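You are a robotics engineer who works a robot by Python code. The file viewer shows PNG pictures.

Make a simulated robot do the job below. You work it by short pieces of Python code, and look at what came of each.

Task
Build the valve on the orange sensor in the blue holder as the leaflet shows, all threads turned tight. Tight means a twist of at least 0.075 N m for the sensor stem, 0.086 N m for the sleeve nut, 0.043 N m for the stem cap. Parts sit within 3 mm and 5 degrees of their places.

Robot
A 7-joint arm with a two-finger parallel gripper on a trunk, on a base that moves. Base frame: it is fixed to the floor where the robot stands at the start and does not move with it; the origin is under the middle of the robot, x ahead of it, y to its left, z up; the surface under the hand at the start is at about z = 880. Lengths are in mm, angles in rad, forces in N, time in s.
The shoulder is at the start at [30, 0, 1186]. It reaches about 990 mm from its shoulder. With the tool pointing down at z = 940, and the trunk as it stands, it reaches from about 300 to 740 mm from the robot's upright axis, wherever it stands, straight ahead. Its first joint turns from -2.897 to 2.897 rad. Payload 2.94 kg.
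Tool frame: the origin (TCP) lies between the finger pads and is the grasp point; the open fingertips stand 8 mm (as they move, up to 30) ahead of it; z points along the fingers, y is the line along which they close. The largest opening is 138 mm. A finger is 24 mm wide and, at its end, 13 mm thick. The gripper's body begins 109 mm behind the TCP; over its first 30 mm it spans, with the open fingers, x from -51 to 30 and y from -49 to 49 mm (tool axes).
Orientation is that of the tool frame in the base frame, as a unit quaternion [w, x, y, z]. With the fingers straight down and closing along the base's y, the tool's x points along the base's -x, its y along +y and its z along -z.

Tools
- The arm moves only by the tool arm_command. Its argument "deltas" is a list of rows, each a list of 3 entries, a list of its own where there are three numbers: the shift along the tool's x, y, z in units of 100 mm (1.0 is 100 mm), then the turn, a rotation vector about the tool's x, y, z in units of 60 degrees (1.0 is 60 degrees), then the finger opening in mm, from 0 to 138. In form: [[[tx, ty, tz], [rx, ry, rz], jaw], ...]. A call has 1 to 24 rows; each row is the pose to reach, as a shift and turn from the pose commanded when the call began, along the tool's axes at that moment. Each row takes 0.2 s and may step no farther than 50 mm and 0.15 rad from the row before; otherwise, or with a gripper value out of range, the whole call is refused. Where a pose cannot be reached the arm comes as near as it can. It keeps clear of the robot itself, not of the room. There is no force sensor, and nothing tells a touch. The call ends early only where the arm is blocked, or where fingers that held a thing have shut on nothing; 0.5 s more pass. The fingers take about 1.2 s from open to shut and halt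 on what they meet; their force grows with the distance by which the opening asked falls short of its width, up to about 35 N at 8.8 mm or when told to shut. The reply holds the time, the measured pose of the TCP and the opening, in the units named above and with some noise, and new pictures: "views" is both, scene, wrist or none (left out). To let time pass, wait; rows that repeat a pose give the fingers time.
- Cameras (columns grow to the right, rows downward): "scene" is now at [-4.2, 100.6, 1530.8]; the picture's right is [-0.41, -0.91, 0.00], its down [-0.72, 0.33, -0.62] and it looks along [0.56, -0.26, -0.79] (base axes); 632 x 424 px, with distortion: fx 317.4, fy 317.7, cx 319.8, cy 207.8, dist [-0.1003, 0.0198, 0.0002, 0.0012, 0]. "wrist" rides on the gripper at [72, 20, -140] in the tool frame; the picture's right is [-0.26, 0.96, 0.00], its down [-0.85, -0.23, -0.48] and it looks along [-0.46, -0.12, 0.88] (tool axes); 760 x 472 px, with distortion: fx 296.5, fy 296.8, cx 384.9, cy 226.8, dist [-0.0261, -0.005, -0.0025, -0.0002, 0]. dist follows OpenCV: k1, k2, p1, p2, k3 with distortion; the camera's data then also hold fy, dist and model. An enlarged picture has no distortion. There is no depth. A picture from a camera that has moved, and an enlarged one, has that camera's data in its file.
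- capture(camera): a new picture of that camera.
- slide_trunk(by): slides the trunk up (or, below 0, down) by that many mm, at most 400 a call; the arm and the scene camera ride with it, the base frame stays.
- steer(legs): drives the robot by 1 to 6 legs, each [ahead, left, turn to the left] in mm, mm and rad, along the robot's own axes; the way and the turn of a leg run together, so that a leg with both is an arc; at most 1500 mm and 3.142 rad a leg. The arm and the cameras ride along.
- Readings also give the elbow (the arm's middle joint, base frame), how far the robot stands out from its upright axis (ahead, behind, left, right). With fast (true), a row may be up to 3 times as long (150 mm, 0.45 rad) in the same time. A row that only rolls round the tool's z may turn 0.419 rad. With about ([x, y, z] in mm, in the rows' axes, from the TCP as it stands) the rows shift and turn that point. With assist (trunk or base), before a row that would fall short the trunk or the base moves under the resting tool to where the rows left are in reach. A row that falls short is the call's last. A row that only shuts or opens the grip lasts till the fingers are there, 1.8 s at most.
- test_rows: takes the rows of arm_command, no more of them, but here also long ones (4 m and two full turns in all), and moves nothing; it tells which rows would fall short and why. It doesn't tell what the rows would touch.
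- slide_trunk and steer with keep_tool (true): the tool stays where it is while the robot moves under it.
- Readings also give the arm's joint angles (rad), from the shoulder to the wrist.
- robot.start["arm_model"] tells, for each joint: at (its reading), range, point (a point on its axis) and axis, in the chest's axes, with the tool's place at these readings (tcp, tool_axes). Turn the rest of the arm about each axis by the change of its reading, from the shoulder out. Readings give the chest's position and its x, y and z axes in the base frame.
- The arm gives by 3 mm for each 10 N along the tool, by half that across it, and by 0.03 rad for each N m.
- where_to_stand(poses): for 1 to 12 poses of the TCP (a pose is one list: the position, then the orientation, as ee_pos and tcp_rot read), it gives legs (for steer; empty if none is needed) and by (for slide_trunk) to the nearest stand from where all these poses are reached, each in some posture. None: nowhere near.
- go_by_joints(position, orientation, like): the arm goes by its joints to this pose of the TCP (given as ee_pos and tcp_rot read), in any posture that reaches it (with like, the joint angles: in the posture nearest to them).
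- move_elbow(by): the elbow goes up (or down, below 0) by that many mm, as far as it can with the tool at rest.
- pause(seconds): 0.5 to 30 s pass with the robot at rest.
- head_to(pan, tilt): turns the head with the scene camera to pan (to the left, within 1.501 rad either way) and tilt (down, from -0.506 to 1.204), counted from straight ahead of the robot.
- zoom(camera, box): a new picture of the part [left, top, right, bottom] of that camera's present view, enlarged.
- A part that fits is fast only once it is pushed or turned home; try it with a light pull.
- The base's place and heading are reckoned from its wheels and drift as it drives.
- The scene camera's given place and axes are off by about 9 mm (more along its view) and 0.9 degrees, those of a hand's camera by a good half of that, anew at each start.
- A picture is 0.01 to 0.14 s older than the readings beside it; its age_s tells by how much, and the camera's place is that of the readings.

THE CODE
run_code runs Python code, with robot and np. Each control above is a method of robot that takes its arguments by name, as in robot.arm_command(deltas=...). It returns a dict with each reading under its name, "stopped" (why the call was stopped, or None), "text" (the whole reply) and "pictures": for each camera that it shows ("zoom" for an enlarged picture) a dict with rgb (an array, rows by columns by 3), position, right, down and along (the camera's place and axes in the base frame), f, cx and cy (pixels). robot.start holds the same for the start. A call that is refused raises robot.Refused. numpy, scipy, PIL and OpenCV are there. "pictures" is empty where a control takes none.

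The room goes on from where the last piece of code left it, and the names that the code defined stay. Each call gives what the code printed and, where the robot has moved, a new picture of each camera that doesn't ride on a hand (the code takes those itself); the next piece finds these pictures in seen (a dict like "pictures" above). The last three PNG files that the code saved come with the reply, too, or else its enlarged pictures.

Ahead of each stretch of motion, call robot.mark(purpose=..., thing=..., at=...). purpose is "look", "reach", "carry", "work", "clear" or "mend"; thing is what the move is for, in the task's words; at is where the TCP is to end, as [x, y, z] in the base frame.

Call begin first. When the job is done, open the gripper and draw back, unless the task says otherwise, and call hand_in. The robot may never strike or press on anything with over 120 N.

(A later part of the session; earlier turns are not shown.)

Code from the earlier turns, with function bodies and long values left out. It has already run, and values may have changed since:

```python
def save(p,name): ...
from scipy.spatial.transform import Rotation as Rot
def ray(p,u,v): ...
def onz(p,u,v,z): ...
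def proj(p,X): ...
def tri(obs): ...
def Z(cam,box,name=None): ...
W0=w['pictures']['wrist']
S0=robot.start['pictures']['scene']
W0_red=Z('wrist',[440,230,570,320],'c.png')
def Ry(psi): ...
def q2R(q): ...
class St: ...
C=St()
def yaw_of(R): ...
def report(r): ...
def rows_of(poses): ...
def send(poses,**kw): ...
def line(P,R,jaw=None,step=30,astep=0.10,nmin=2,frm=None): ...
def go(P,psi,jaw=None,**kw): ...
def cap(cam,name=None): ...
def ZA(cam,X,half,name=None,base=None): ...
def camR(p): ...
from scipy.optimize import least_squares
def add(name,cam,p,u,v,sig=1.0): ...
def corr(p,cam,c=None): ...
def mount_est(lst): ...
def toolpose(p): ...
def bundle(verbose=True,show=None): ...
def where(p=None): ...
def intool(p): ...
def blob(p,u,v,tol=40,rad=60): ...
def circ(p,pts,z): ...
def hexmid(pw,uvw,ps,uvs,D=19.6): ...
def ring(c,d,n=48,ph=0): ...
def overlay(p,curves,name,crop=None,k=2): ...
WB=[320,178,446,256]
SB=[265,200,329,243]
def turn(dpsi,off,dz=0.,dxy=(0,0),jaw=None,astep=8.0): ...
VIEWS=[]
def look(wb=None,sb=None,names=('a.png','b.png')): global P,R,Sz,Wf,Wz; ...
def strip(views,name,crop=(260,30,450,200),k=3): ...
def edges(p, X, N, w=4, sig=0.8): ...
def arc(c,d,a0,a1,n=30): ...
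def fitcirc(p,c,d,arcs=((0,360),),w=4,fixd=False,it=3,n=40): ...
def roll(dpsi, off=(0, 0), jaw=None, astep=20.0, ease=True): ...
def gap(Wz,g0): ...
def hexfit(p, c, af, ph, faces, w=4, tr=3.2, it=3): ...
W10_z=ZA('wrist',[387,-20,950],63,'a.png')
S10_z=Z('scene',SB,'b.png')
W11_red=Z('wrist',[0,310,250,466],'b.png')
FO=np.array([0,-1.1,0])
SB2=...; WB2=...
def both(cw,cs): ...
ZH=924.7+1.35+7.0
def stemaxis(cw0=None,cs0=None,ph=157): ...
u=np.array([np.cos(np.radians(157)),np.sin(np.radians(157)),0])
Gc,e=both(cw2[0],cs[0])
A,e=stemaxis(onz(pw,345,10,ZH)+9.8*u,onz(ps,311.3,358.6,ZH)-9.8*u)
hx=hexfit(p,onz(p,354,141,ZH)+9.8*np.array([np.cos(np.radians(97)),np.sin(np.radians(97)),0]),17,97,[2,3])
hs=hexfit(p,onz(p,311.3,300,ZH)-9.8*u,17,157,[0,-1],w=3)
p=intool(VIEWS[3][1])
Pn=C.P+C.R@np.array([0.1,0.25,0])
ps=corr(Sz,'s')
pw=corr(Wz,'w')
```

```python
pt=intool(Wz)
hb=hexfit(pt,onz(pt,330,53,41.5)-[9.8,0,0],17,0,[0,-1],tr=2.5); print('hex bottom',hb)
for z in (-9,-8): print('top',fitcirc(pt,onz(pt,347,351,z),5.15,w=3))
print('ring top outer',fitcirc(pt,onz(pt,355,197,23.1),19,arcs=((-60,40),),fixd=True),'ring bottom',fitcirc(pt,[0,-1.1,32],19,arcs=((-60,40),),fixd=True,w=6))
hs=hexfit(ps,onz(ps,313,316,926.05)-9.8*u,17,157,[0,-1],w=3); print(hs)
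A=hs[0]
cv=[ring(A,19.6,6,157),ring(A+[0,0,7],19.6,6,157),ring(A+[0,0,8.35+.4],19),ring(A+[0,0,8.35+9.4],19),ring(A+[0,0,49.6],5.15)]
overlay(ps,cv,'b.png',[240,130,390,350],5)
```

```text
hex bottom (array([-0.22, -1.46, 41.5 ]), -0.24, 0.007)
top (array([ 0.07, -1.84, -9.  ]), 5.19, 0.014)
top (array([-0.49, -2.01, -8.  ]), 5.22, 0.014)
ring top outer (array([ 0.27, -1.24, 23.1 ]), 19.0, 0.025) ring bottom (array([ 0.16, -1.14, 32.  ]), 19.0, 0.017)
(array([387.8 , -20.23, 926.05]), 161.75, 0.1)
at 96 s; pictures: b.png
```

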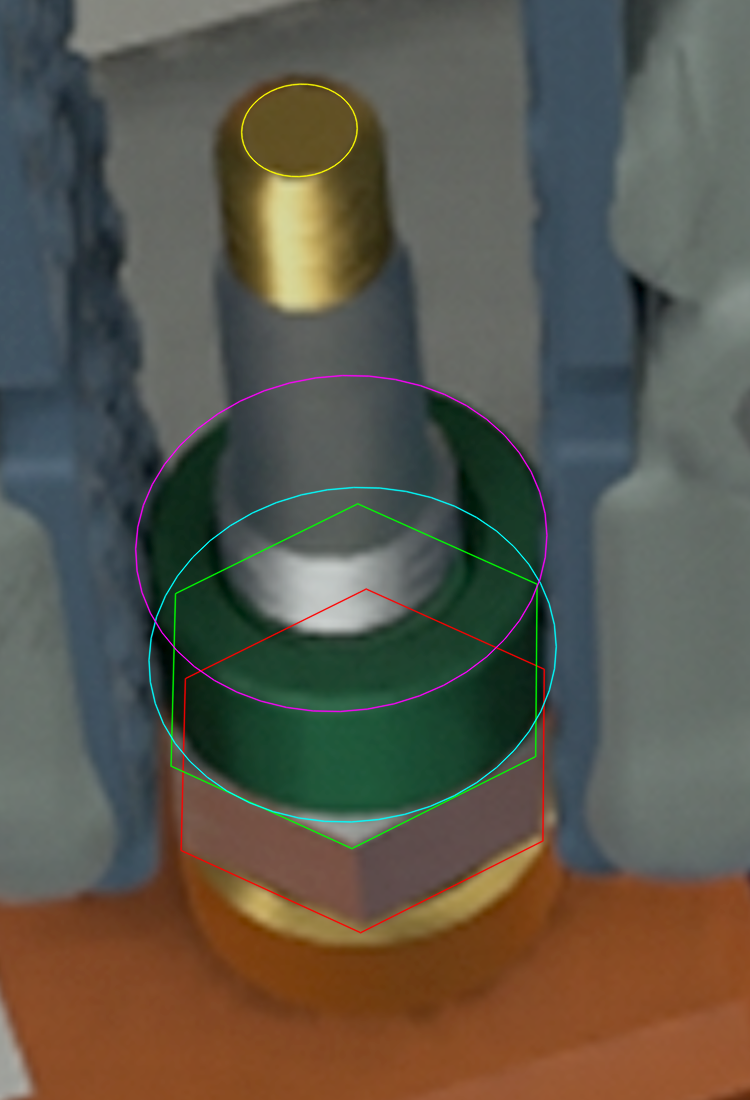

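```python
def ringgap(Wz,uvh):
    pt=intool(Wz); hb=hexfit(pt,onz(pt,*uvh,41)-[9.8,0,0],17,0,[0,-1],tr=2.5); rb=fitcirc(pt,[0,-1.1,32],19,arcs=((-60,40),),fixd=True,w=7)
    print(hb,rb,'dz',9+(hb[0][0]-rb[0][0])/0.35)
ringgap(Wz,(330,53))
r=go([C.P[0]-0.2,C.P[1]+0.3,961],158,step=1.5); look(); ringgap(Wz,(330,55))
r=go([C.P[0],C.P[1],968],158,step=2.5); look()
strip([v[1] for v in VIEWS[-3:]],'a.png',crop=(250,10,460,400),k=2)
strip([v[2] for v in VIEWS[-3:]],'b.png',crop=(120,130,420,420),k=2)
```

```text
(array([-0.04, -1.4 , 41.  ]), -0.24, 0.007) (array([ 0.16, -1.14, 32.  ]), 19.0, 0.017) dz 8.43402435731559
t 96.1 stopped None pos [386.1, -21.1, 966.4] cmd [386.4  -21.17 961.  ] yaw 157.85 (cmd 158.00) zaxis(deg) [0.25 0.07] open 19.6 q [0.539, 0.358, 0.532, 2.274, -0.328, 0.578, -2.513] elbow [169.9, -63.0, 1514.0] trunk [-406.0, 47.0]
tool [386.06 -20.67 966.07] yaw 158.00 tilt [0.25 0.15] err vs cmd [-0.34  0.5   5.07]
(array([-0.09, -1.4 , 41.  ]), -0.12, 0.007) (array([ 0.16, -1.14, 32.  ]), 19.0, 0.016) dz 8.30646616982424
t 97.0 stopped None pos [385.7, -21.0, 967.9] cmd [386.4  -21.17 968.  ] yaw 157.99 (cmd 158.00) zaxis(deg) [ 0.11 -0.02] open 19.6 q [0.545, 0.351, 0.538, 2.274, -0.321, 0.585, -2.52] elbow [164.7, -61.6, 1513.4] trunk [-406.0, 47.0]
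tool [386.47 -21.12 968.7 ] yaw 157.97 tilt [0.15 0.2 ] err vs cmd [0.07 0.05 0.7 ]
at 97 s; pictures: scene, a.png, b.png
```

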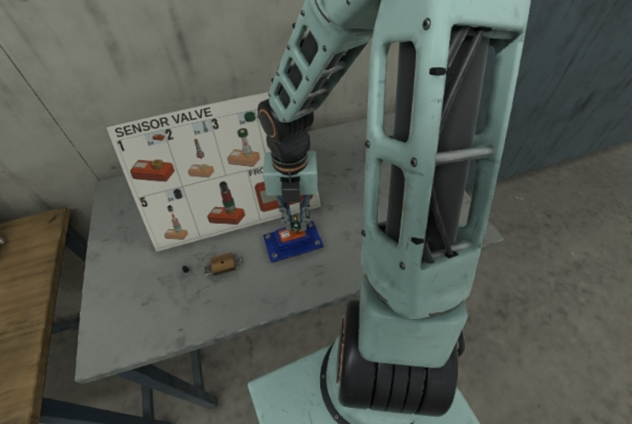

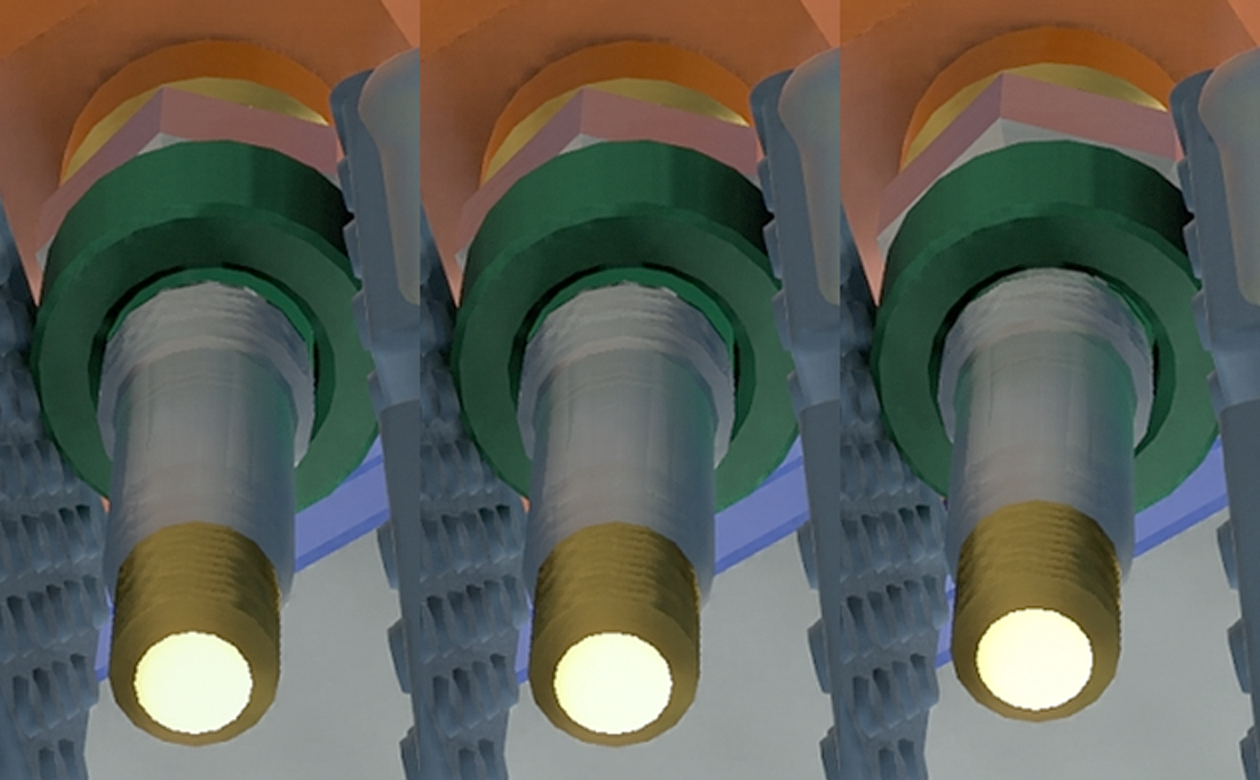

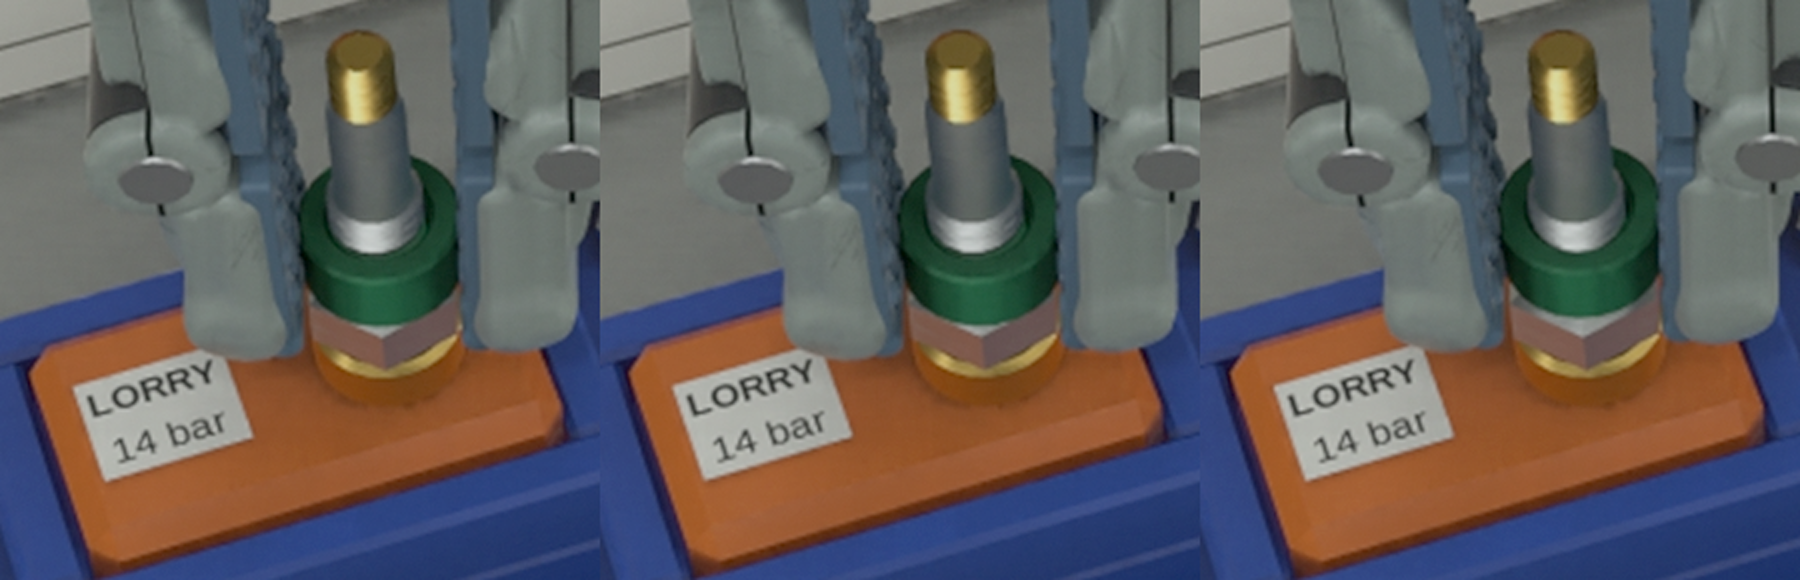

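```python
Pd=np.array([C.P[0],C.P[1],963.5])
r=send(line(Pd,C.R,step=2.5)+[(Pd,C.R,13)])
robot.mark(purpose='clear',thing='green ring',at=[386.4,-21.2,1018])
r=send([(Pd+[0,0,2],C.R,32)]+line([Pd[0],Pd[1],1018],C.R,32,step=18,frm=(Pd+[0,0,2],C.R,32)))
look([320,145,446,223],SB)
W14,W14_z,S14_z=Wf,Wz,Sz
S_corner=Z('scene',[270,65,334,108],'c.png')
p0=corr(W0_red,'w'); p1=corr(W11_red,'w')
N,e=tri([(p0,353.5,279),(p1,147,180)]); print('nut top',N,e)
Q=np.array([onz(p0,u_,v_,N[2]) for u_,v_ in [(332,277),(338,293),(359,295),(375,282),(369,265),(348,263)]]); print(Q.mean(0)); d=np.diff(Q,axis=0); print(np.degrees(np.arctan2(d[:,1],d[:,0]))%60,np.linalg.norm(d,axis=1))
print('leg',onz(p1,353,275,879),onz(p1,363,260,879))
print('leaflet top R',tri([(corr(S0,'s'),301,87),(corr(W0,'w'),568,361)]))
print('wall foot',[onz(corr(S0,'s'),*uv,0) for uv in [(470,190),(632,138)]],[onz(corr(W0,'w'),*uv,0) for uv in [(0,277),(280,230)]])
```

```text
t 97.7 stopped None pos [387.1, -21.0, 965.2] cmd [386.4  -21.17 963.5 ] yaw 157.85 (cmd 158.00) zaxis(deg) [0.25 0.07] open 19.6 q [0.539, 0.358, 0.534, 2.274, -0.328, 0.578, -2.513] elbow [169.8, -63.2, 1512.2] trunk [-406.0, 47.0]
t 99.0 stopped None pos [386.0, -21.7, 1018.4] cmd [ 386.4   -21.17 1018.  ] yaw 157.85 (cmd 158.00) zaxis(deg) [0.25 0.07] open 32.1 q [0.621, 0.227, 0.611, 2.241, -0.195, 0.717, -2.632] elbow [129.3, -46.6, 1532.3] trunk [-406.0, 47.0]
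tool [ 387.84  -20.79 1017.35] yaw 157.85 tilt [0.27 0.16] err vs cmd [ 1.44  0.38 -0.65]
nut top [ 689.22 -132.9   893.15] [0.8360619551844276, 0.8360619551842341]
[ 690.28 -133.26  893.15]
[9.94 7.38 6.46 9.73 7.48] [8.98 8.65 8.32 9.44 8.55]
leg [655.55 -34.06 879.  ] [644.71 -47.9  879.  ]
leaflet top R (array([ 602.14, -131.26, 1141.75]), [0.27294454048863276, 0.2729445404886933])
wall foot [array([  803.01, -1358.02,     0.  ]), array([  663.01, -3069.96,    -0.  ])] [array([  666.71, -2845.47,     0.  ]), array([ 832.64, -987.04,    0.  ])]
at 99 s; pictures: scene, a.png, b.png, c.png
```

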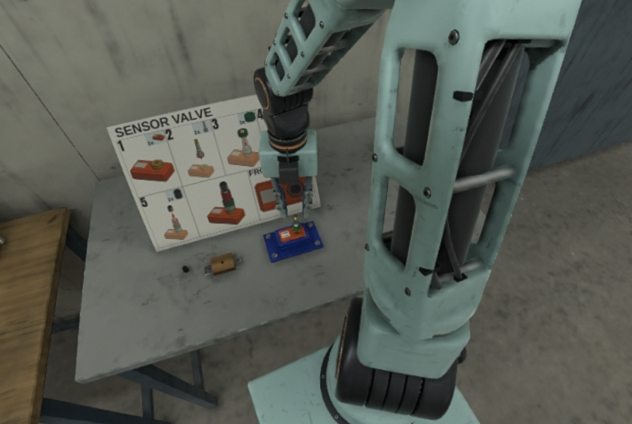

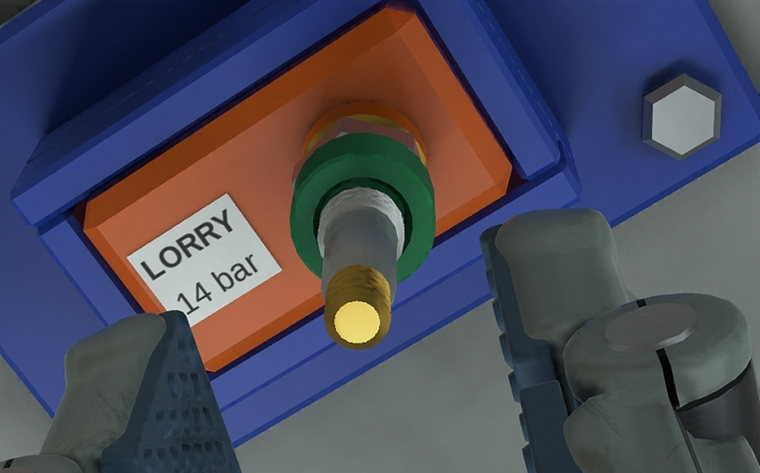

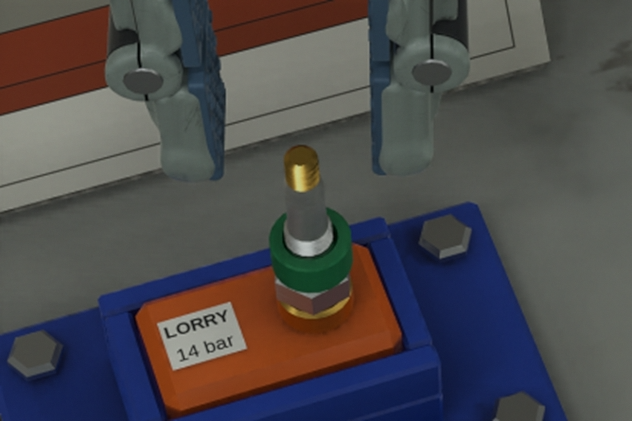

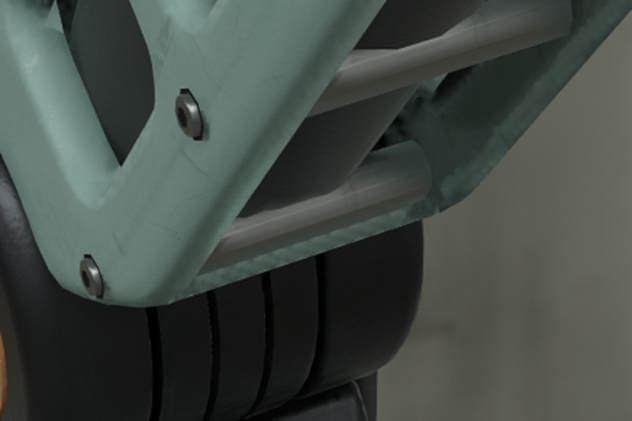

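```python
from scipy.interpolate import CubicSpline, PchipInterpolator
def spline(wps,jaw=None,step=32,astep=6.0):
    # wps: [(P,psi)], from the commanded pose; psi in degrees, unwrapped
    psi0=yaw_of(C.R); psi0+=360*round((wps[0][1]-psi0)/360)
    Y=np.array([np.r_[C.P,psi0]]+[np.r_[p_,a] for p_,a in wps],float)
    d=np.maximum(np.linalg.norm(np.diff(Y[:,:3],axis=0),axis=1)/step,abs(np.diff(Y[:,3]))/astep); t=np.r_[0,np.cumsum(d)]
    f=PchipInterpolator(t,Y); n=int(np.ceil(t[-1])); jaw=C.jaw if jaw is None else jaw; out=[]
    for i in range(1,n+1):
        x=i/n; s=0.5*x+0.5*(3*x*x-2*x**3); y=f(s*t[-1]); out.append((y[:3],Ry(y[3]),jaw))
    return out
AM=robot.start['arm_model']
def fk(r):
    q=np.array(r['joint angles'])-AM['at']; T=np.eye(4); pts=[]
    for i in range(7):
        p_=np.array(AM['point'][i]); pts.append((T@np.r_[p_,1])[:3]); Rm=Rot.from_rotvec(np.array(AM['axis'][i])*q[i]).as_matrix()
        M=np.eye(4);M[:3,:3]=Rm;M[:3,3]=p_-Rm@p_; T=T@M
    pts.append((T@np.r_[AM['tcp'],1])[:3]); return np.array(pts)+np.array(r['chest position'])
def segd(X,a,b):
    t=np.clip((X-a)@(b-a)/((b-a)@(b-a)),0,1); return np.linalg.norm(X-a-t*(b-a))
LC=np.array([602,-131,1142.])
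path=spline([([405,-130,1015],135),([480,-255,995],100),([620,-270,965],75),([690,-215,945],68)],jaw=32)
print(len(path),robot.test_rows(deltas=rows_of(path+[(np.array([690,-133,940.]),Ry(68),32),(np.array([690,-133,908.]),Ry(68),32)]))['text'])
robot.mark(purpose='reach',thing='sleeve nut',at=[690,-133,910])
r=send(path)
J=fk(r); print(J, segd(LC,J[4],J[5]))
W15=cap('wrist','w.png'); P,R=where(W15); W15_z=ZA('wrist',[690,-133,888],63,'a.png'); Z('scene',[250,20,430,200],'b.png')
```

```text
18 every row is in reach
t 103.1 stopped None pos [688.8, -215.4, 944.9] cmd [ 690. -215.  945.] yaw 67.83 (cmd 68.00) zaxis(deg) [-0.19 -0.13] open 32.1 q [0.351, 1.21, 0.112, 0.644, -0.11, 1.293, -1.464] elbow [359.9, -119.0, 1280.4] trunk [-406.0, 47.0]
[[  29.7     0.3  1045.9 ]
 [  29.7     0.3  1185.9 ]
 [ 124.63  -34.41 1223.99]
 [ 358.59 -116.01 1281.12]
 [ 469.94 -152.02 1282.87]
 [ 689.72 -215.57 1217.26]
 [ 689.67 -215.55 1147.26]
 [ 689.28 -215.66  945.26]] 116.8272083101842
tool [ 690.02 -215.32  945.3 ] yaw 67.90 tilt [-0.1  -0.11] err vs cmd [ 0.02 -0.32  0.3 ]
at 103 s; pictures: scene, w.png, a.png, b.png
```

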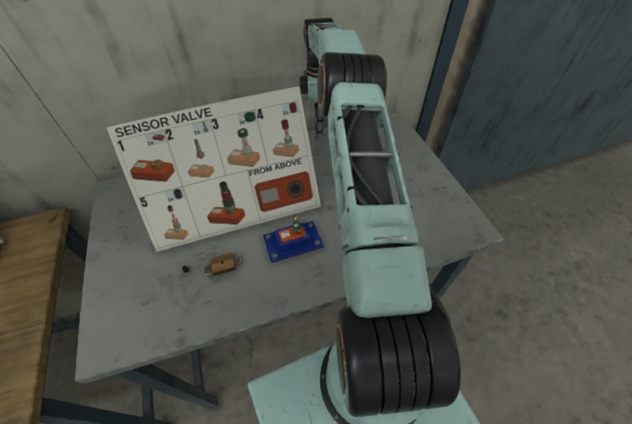

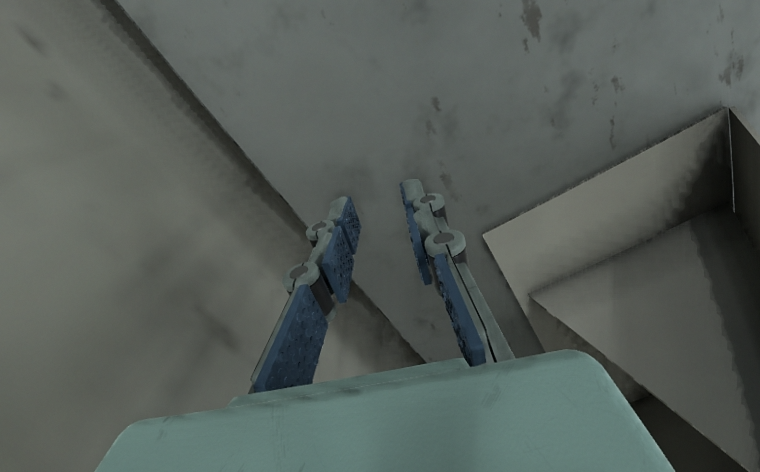

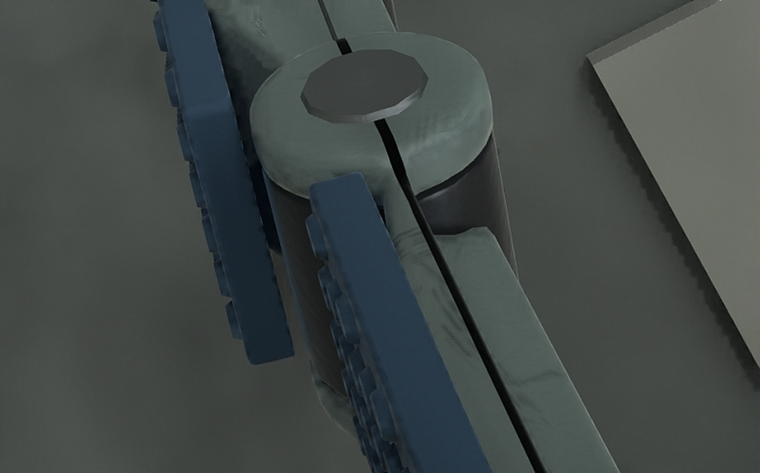

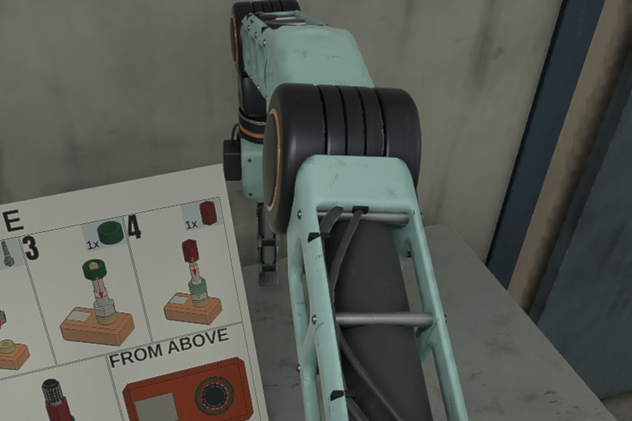

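```python
Pn=np.array([689.5,-133,940])-Ry(68)@FO
r=go(Pn,68,step=16)
J=fk(r); print(segd(LC,J[4],J[5]),segd(LC+[0,0,30],J[4],J[5]))
W16=cap('wrist','w.png'); P,R=where(W16); W16_z=Z('wrist',[320,160,446,238],'a.png'); Z('scene',[240,30,380,150],'b.png')
```

```text
t 104.6 stopped None pos [688.9, -131.3, 940.3] cmd [ 688.48 -132.59  940.  ] yaw 67.98 (cmd 68.00) zaxis(deg) [-0.13 -0.22] open 32.1 q [0.246, 1.107, 0.115, 0.867, -0.112, 1.173, -1.337] elbow [358.1, -78.7, 1316.3] trunk [-406.0, 47.0]
98.89672574245078 71.52563192992598
tool [ 688.63 -131.61  939.31] yaw 68.10 tilt [-0.05 -0.05] err vs cmd [ 0.15  0.98 -0.69]
at 105 s; pictures: scene, w.png, a.png, b.png
```

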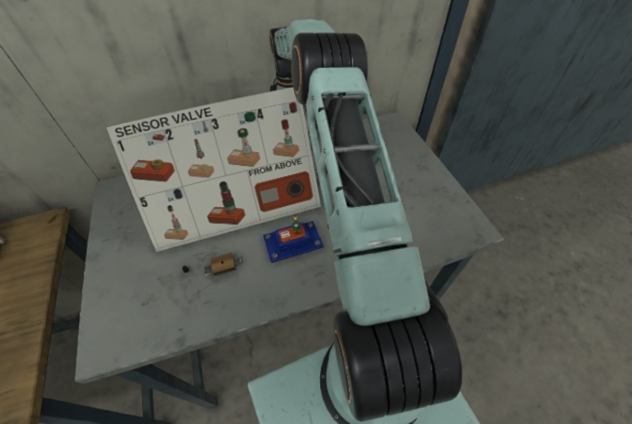

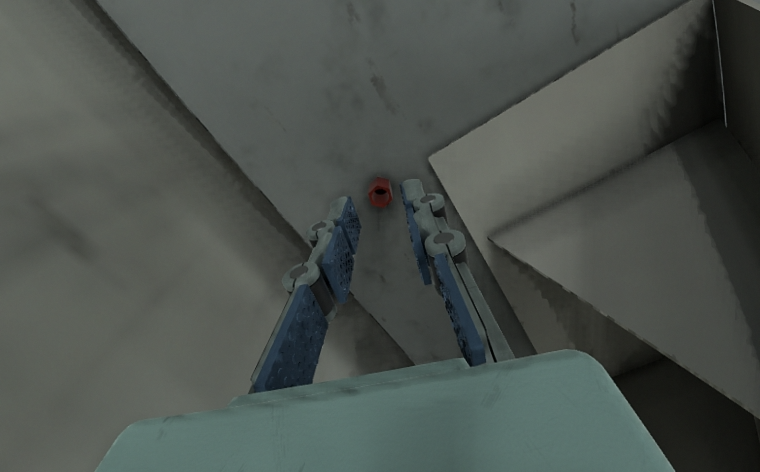

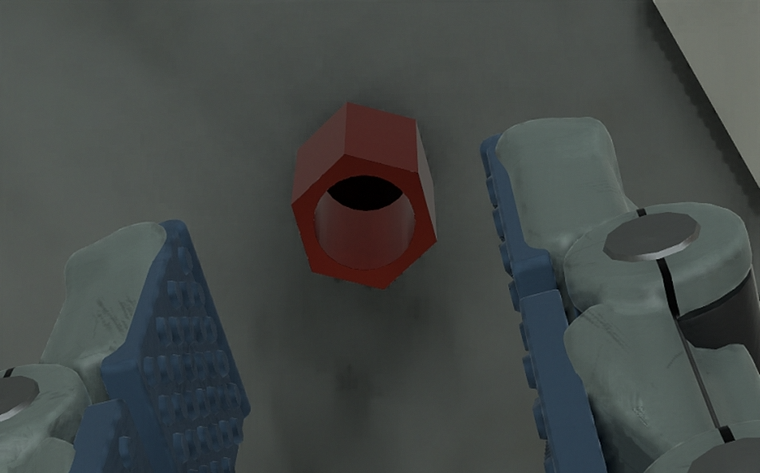

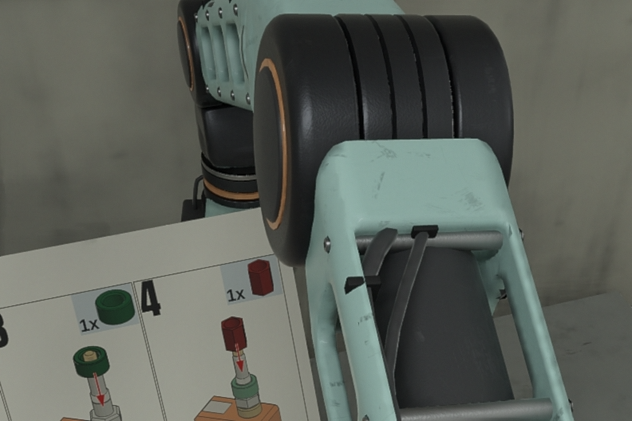

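```python
p=corr(W16_z,'w')
N,e=tri([(p0,353.5,279),(p1,147,180),(p,365,221)]); print(N,e)
for z in (893,895,897):
    Q=np.array([onz(p,u_,v_,z) for u_,v_ in [(345,153.5),(416.5,172),(438,240),(385.5,290),(311,271),(292,203)]]); d=np.diff(np.r_[Q,Q[:1]],axis=0)
    h=least_squares(lambda h:np.r_[onz(p,347.5,102,z-h[0])[:2]-Q[0,:2],onz(p,415,119,z-h[0])[:2]-Q[1,:2]],[20]).x
    print(z,Q.mean(0),R.T@(Q.mean(0)-P),np.mean(np.degrees(np.arctan2(d[:,1],d[:,0]))%60),'AF',np.mean(np.linalg.norm(d,axis=1))*3**.5,'h',h,fitcirc(p,Q.mean(0),11.5)[1])
print('foot corner',tri([(corr(W16,'w'),428,158),(corr(W15,'w'),482,234.5),(p0,336,175),(p1,279,153)]))
```

```text
[ 689.25 -132.41  893.14] [1.1588434888626775, 0.6563083348665296, 0.8391760839944752]
893 [ 689.23 -131.41  893.  ] [-0.46 -0.5  46.31] 7.4691620804051295 AF 15.27545970586509 h [18.17] 11.76
895 [ 688.71 -132.06  895.  ] [ 0.34 -0.26 44.31] 7.46916208040498 AF 15.117552923478819 h [17.99] 11.64
897 [ 688.2  -132.71  897.  ] [ 1.14 -0.03 42.31] 7.469162080405027 AF 14.959646141092614 h [17.8] 11.52
foot corner (array([ 648.95, -130.2 ,  878.19]), [1.145335782153106, 0.866339593012143, 1.2949877791476034, 0.7821818848721022])
at 105 s; pictures: none, as the robot has not moved
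```

```python
Pg=C.P+C.R@np.array([0.3,0.7,0]); Pg[2]=911.5; Rg=Ry(67.5)
r=send(line(Pg,Rg,26,step=8)+[(Pg,Rg,26),(Pg,Rg,9)])
W17=cap('wrist'); P,R=where(W17); W17_z=Z('wrist',WB,'a.png')
if 13.5<r['opening']<16.2 and not r['stopped']:
    robot.mark(purpose='carry',thing='sleeve nut',at=[387,-21,984])
    path=line(Pg+[0,-3,24],Rg,step=10)
    sv=(C.P,C.R); C.P=path[-1][0]
    path+=spline([([686,-215,955],68),([620,-270,975],76),([480,-255,1005],105),([405,-130,1022],140),([386.8,-21.3,1022],158)],step=34); C.P,C.R=sv
    print(len(path)); r=send(path)
    look(WB2,SB2,('b.png','c.png'))
```

```text
t 106.2 stopped None pos [687.5, -132.4, 912.3] cmd [ 687.72 -132.6   911.5 ] yaw 67.41 (cmd 67.50) zaxis(deg) [-0.1  -0.06] open 15.0 q [0.246, 1.14, 0.112, 0.885, -0.113, 1.122, -1.328] elbow [364.5, -82.0, 1306.0] trunk [-406.0, 47.0]
tool [ 687.19 -134.11  912.29] yaw 67.48 tilt [ 0.03 -0.13] err vs cmd [-0.53 -1.51  0.79]
22
t 111.1 stopped None pos [387.1, -20.6, 1022.1] cmd [ 386.8  -21.3 1022. ] yaw 157.74 (cmd 158.00) zaxis(deg) [-0.04 -0.22] open 15.0 q [0.602, 0.22, 0.595, 2.229, -0.187, 0.74, -2.635] elbow [127.2, -43.5, 1532.3] trunk [-406.0, 47.0]
tool [ 386.91  -19.25 1021.45] yaw 157.87 tilt [-0.06 -0.02] err vs cmd [ 0.11  2.05 -0.55]
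at 111 s; pictures: scene, a.png, b.png, c.png
```

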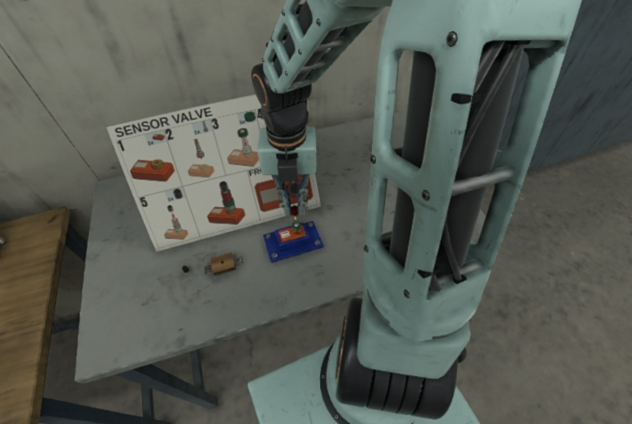

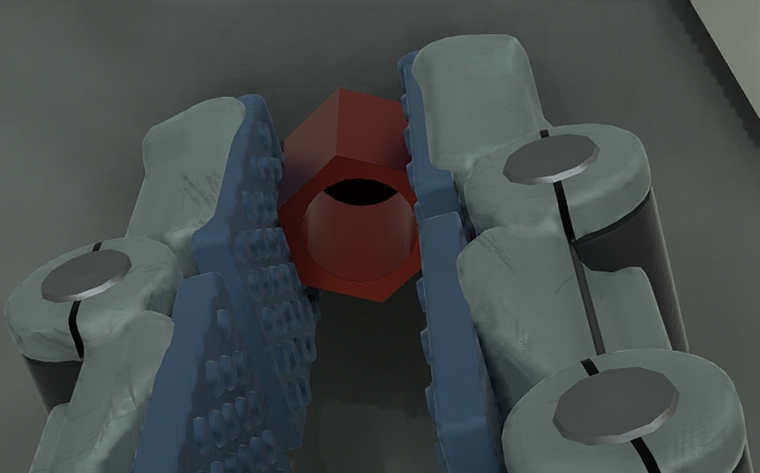

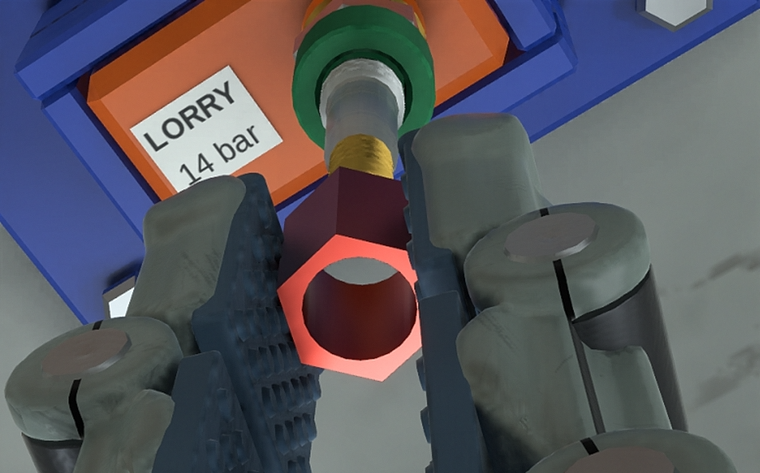

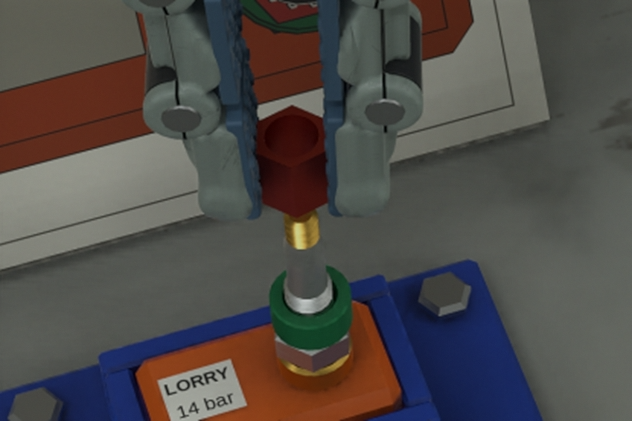

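```python
pw=corr(Wz,'w'); ps=corr(Sz,'s')
cw=fitcirc(pw,onz(pw,359,308,1004.5),11.6); cs=hexfit(ps,onz(ps,293,105,1004.5)+8.66*u,15,158,[2,3],w=3,tr=2.8); print(cw,cs)
Nc,e=both(cw[0],cs[0]); print('nut top',Nc,e,R.T@(Nc-P))
def brassbase(uvw,uvs):
    uw=onz(pw,*uvw,966.5); dw=uw-pw['position']; dw[2]=0; dw/=np.linalg.norm(dw); aw=np.degrees(np.arctan2(-dw[1],-dw[0]))
    cw=fitcirc(pw,uw+3.87*dw,7.75,arcs=((aw-70,aw+70),),fixd=True,w=3); cs=fitcirc(ps,onz(ps,*uvs,966.5)-3.87*u,7.75,arcs=((95,235),),fixd=True,w=3); print(cw,cs)
    return both(cw[0],cs[0])
Bc,e=brassbase((361,133),(303,249)); print('stem',Bc,e); print(Nc-Bc)
cv=[ring(Nc,17.3,6,158),ring(Nc-[0,0,18],17.3,6,158),ring(Bc,7.75)]
overlay(pw,cv,'a.png',[230,0,470,400],2);overlay(ps,cv,'b.png',[220,90,420,400],3)
```

```text
(array([ 386.41,  -17.83, 1004.5 ]), 11.76, 0.015) (array([ 387.44,  -20.18, 1004.5 ]), 157.36, 0.008)
nut top [ 386.69  -19.09 1006.06] 1.66 [-0.25 -0.08 15.39]
(array([386.98, -18.27, 966.5 ]), 7.75, 0.016) (array([388.71, -20.8 , 966.5 ]), 7.75, 0.042)
stem [387.42 -19.58 968.87] 1.56
[-0.73  0.49 37.2 ]
at 111 s; pictures: a.png, b.png
```

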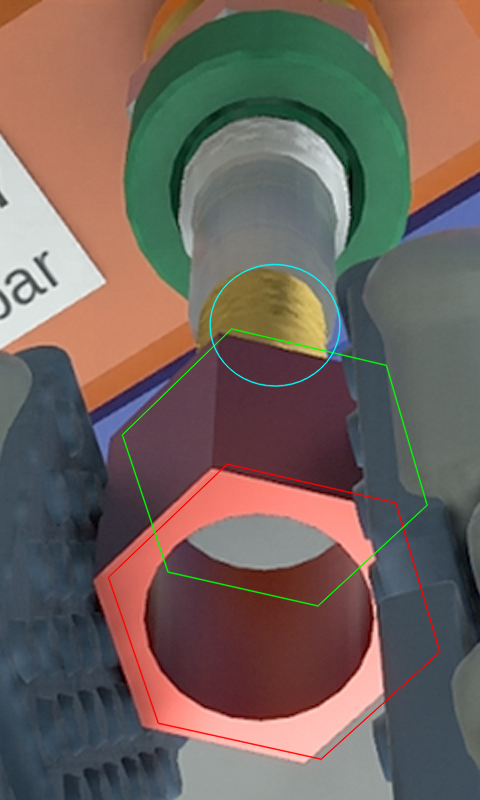

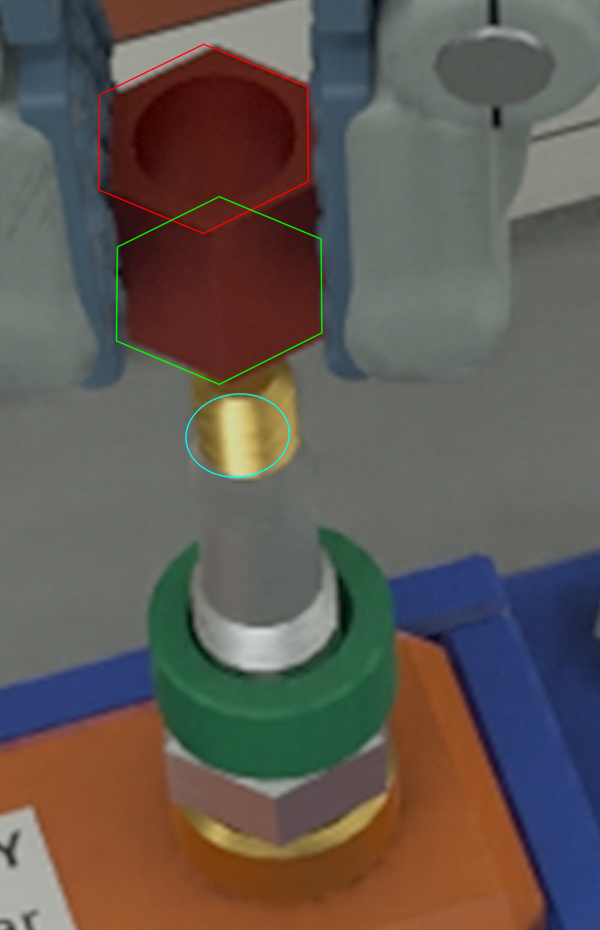

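```python
A=C.P+[0.7,-0.5,-8]
path=line(A,C.R,step=5); path+=line([A[0],A[1],985],C.R,step=7,frm=path[-1])
r=send(path); look()
pw=corr(Wz,'w'); ps=corr(Sz,'s')
```

```text
t 112.9 stopped None pos [387.8, -21.0, 984.9] cmd [387.5 -21.8 985. ] yaw 157.74 (cmd 158.00) zaxis(deg) [-0.16 -0.2 ] open 15.0 q [0.559, 0.311, 0.552, 2.257, -0.276, 0.639, -2.559] elbow [155.6, -57.7, 1519.4] trunk [-406.0, 47.0]
tool [388.02 -21.8  985.17] yaw 157.84 tilt [-0.11 -0.06] err vs cmd [ 0.52 -0.    0.17]
at 113 s; pictures: scene, a.png, b.png
```

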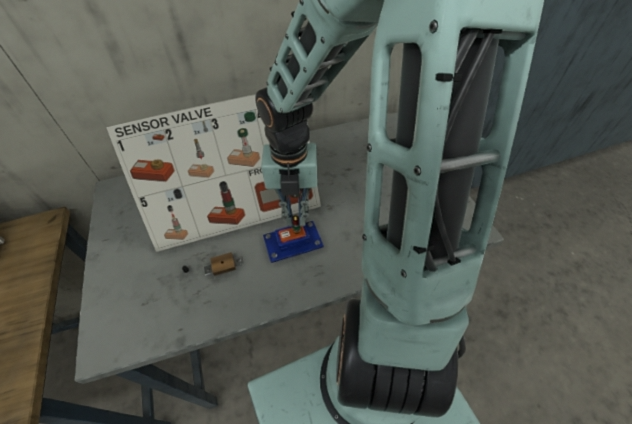

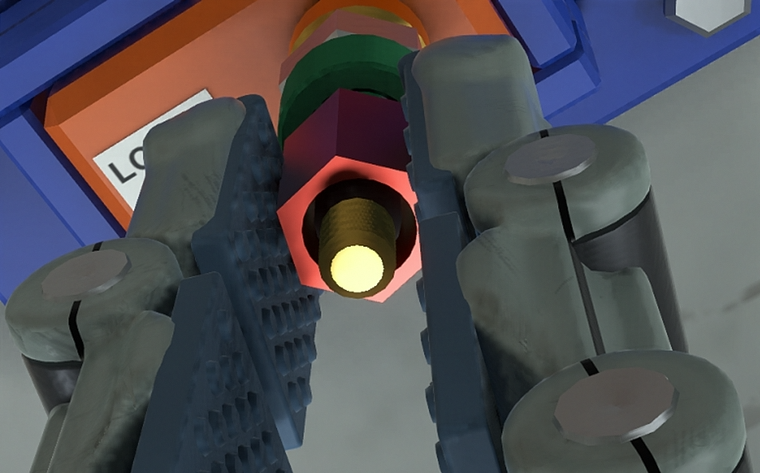

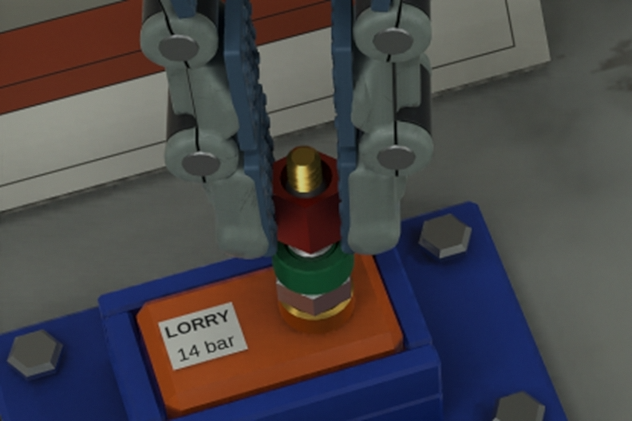

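```python
def nutstate(Wz,zt0):
    pt=intool(Wz)
    hx=hexfit(pt,[-0.25,-1.0,15.4],15,0,[0,-1,-2],w=6,tr=2.8)
    tp=fitcirc(pt,[hx[0][0],hx[0][1],zt0+1.3],7.75,arcs=((120,270),),fixd=True,w=7)
    sl=(pt['position'][0]+3)/(zt0-pt['position'][2]); zt=zt0+(tp[0][0]-hx[0][0])/sl
    print('nut',hx,'tip',tp,'tip above nut %.2f'%(15.4-zt)); return zt
zt=nutstate(Wz,8.5)
robot.mark(purpose='work',thing='sleeve nut',at=[387.3,-21.5,978])
r=go([C.P[0]-0.2,C.P[1]+0.3,979.8],158,step=2); look(); zt=nutstate(Wz,6)
strip([v[1] for v in VIEWS[-2:]],'c.png',crop=(250,10,460,350),k=2)
```

```text
nut (array([-0.24, -0.87, 15.4 ]), 0.23, 0.015) tip (array([-0.46, -0.69,  9.8 ]), 7.75, 0.127) tip above nut 7.33
t 113.6 stopped None pos [387.8, -21.1, 982.7] cmd [387.3 -21.5 979.8] yaw 157.74 (cmd 158.00) zaxis(deg) [-0.04 -0.22] open 15.0 q [0.553, 0.316, 0.548, 2.258, -0.283, 0.632, -2.548] elbow [156.8, -61.0, 1519.0] trunk [-406.0, 47.0]
tool [387.73 -21.69 984.2 ] yaw 157.78 tilt [ 0.04 -0.08] err vs cmd [ 0.43 -0.19  4.4 ]
nut (array([-0.22, -0.84, 15.4 ]), 0.44, 0.011) tip (array([ 0.34, -0.66,  7.3 ]), 7.75, 0.181) tip above nut 8.32
at 114 s; pictures: scene, a.png, b.png, c.png
```

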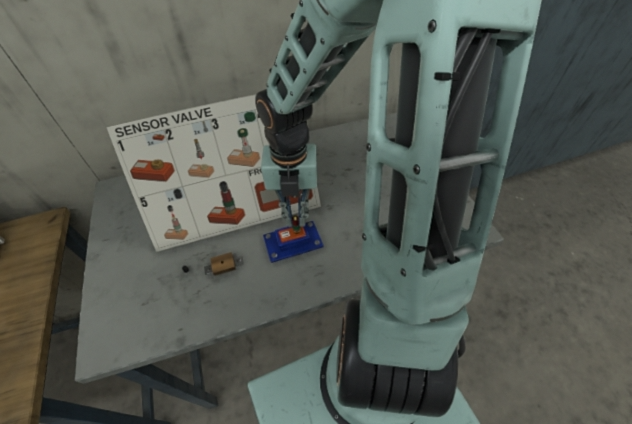

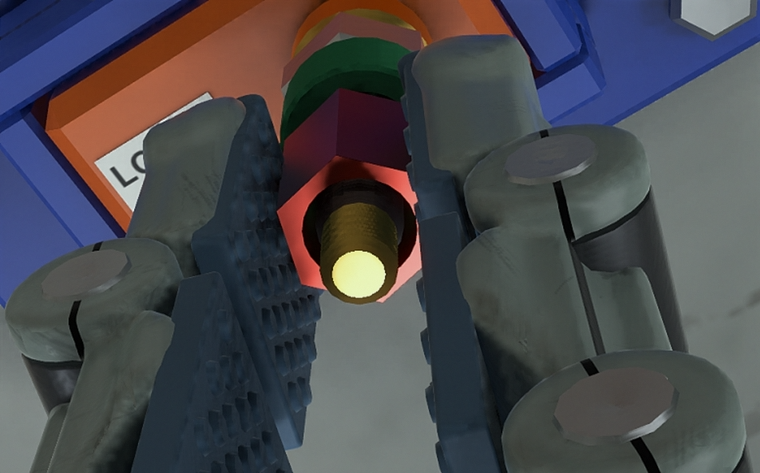

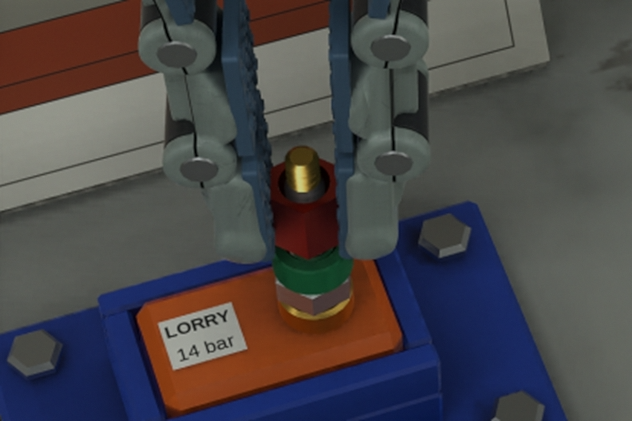

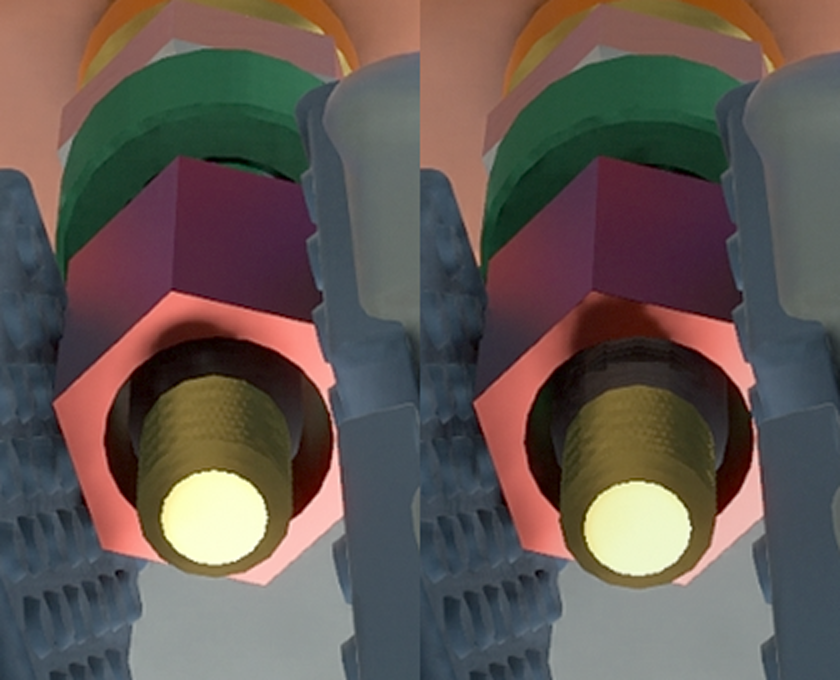

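```python
def bestcirc(p,c,d,zs,arcs=((0,360),)):
    # scan along z for the best-fitting circle of known size, then refine
    best=None
    for z in zs:
        X=np.concatenate([arc([c[0],c[1],z],d,*a,30) for a in arcs]); N=np.concatenate([arc([c[0],c[1],z],d+1,*a,30) for a in arcs])
        uv,st=edges(p,X,N,2.0); s=np.mean(np.sqrt(st))
        if best is None or s>best[0]: best=(s,z)
    z=best[1]; cc,_,e=fitcirc(p,[c[0],c[1],z],d,arcs=arcs,fixd=True,w=3)
    sl=(p['position'][0]-c[0])/(z-p['position'][2]); return z+(cc[0]-c[0])/sl,cc,e
def nutstate(Wz,zn=15.4):
    pt=intool(Wz)
    bo=fitcirc(pt,[-0.25,-1.0,zn],11.7,arcs=((-100,80),),fixd=True,w=7)
    best=None
    for ph in range(-30,30,4):
        s=0
        for k in (0,-1):
            a=np.radians(ph+30+60*k); n=np.array([np.cos(a),np.sin(a),0]); t=np.array([-n[1],n[0],0])
            X=bo[0]+7.5*n+np.linspace(-4,4,16)[:,None]*t; s+=np.mean(np.sqrt(edges(pt,X,X+n,1.5)[1]))
        if best is None or s>best[0]: best=(s,ph)
    hx=hexfit(pt,bo[0],15,best[1],[0,-1],w=3,tr=2.8)
    zt,cc,e=bestcirc(pt,hx[0],5.15,np.arange(-2,9,0.4))
    print('nut',hx,'bore',bo[0],'tip',cc,e,'tip above nut %.2f'%(zn-zt)); return zn-zt,hx[1]
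for v in VIEWS[-2:]: nutstate(v[1])
OFF=(-0.25,-0.9); o0=r['opening']
for i in range(2):
    r=turn(-180,OFF,dz=0.0); look(); h,a=nutstate(Wz)
    if r['stopped'] or r['opening']>o0+0.3: break
strip([v[1] for v in VIEWS[-3:]],'c.png',crop=(250,10,460,350),k=2)
```

```text
nut (array([-0.24, -0.9 , 15.4 ]), 0.3, 0.005) bore [-0.25 -0.88 15.4 ] tip [-0.26 -1.08  7.2 ] 0.021 tip above nut 8.26
nut (array([-0.22, -0.85, 15.4 ]), 0.56, 0.008) bore [-0.24 -0.85 15.4 ] tip [-0.27 -0.92  6.  ] 0.015 tip above nut 9.51
t 118.6 stopped None pos [387.3, -20.8, 981.4] cmd [387.51 -19.64 979.8 ] yaw -21.68 (cmd -22.00) zaxis(deg) [ 0.07 -0.25] open 15.0 q [-0.038, 0.276, -0.099, 2.26, 0.037, 0.607, 0.291] elbow [163.6, 0.7, 1520.0] trunk [-406.0, 47.0]
tool [387.62 -21.13 983.09] yaw -21.72 tilt [-0.06 -0.31] err vs cmd [ 0.11 -1.49  3.29]
nut (array([-0.25, -0.88, 15.4 ]), -0.16, 0.021) bore [-0.29 -0.92 15.4 ] tip [-0.22 -1.04  5.2 ] 0.021 tip above nut 10.15
t 123.5 stopped None pos [387.6, -21.0, 982.2] cmd [387.3 -21.5 979.8] yaw 157.99 (cmd 158.00) zaxis(deg) [-0.04 -0.22] open 15.0 q [-0.74, 0.421, -0.908, 2.258, 0.532, 0.686, 2.976] elbow [171.6, 94.1, 1502.9] trunk [-406.0, 47.0]
tool [388.56 -22.18 983.12] yaw 157.94 tilt [-0.02 -0.13] err vs cmd [ 1.26 -0.68  3.32]
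nut (array([-0.26, -0.89, 15.4 ]), 0.7, 0.015) bore [-0.33 -0.91 15.4 ] tip [-0.22 -0.96  4.8 ] 0.018 tip above nut 10.52
at 123 s; pictures: scene, a.png, b.png, c.png
```

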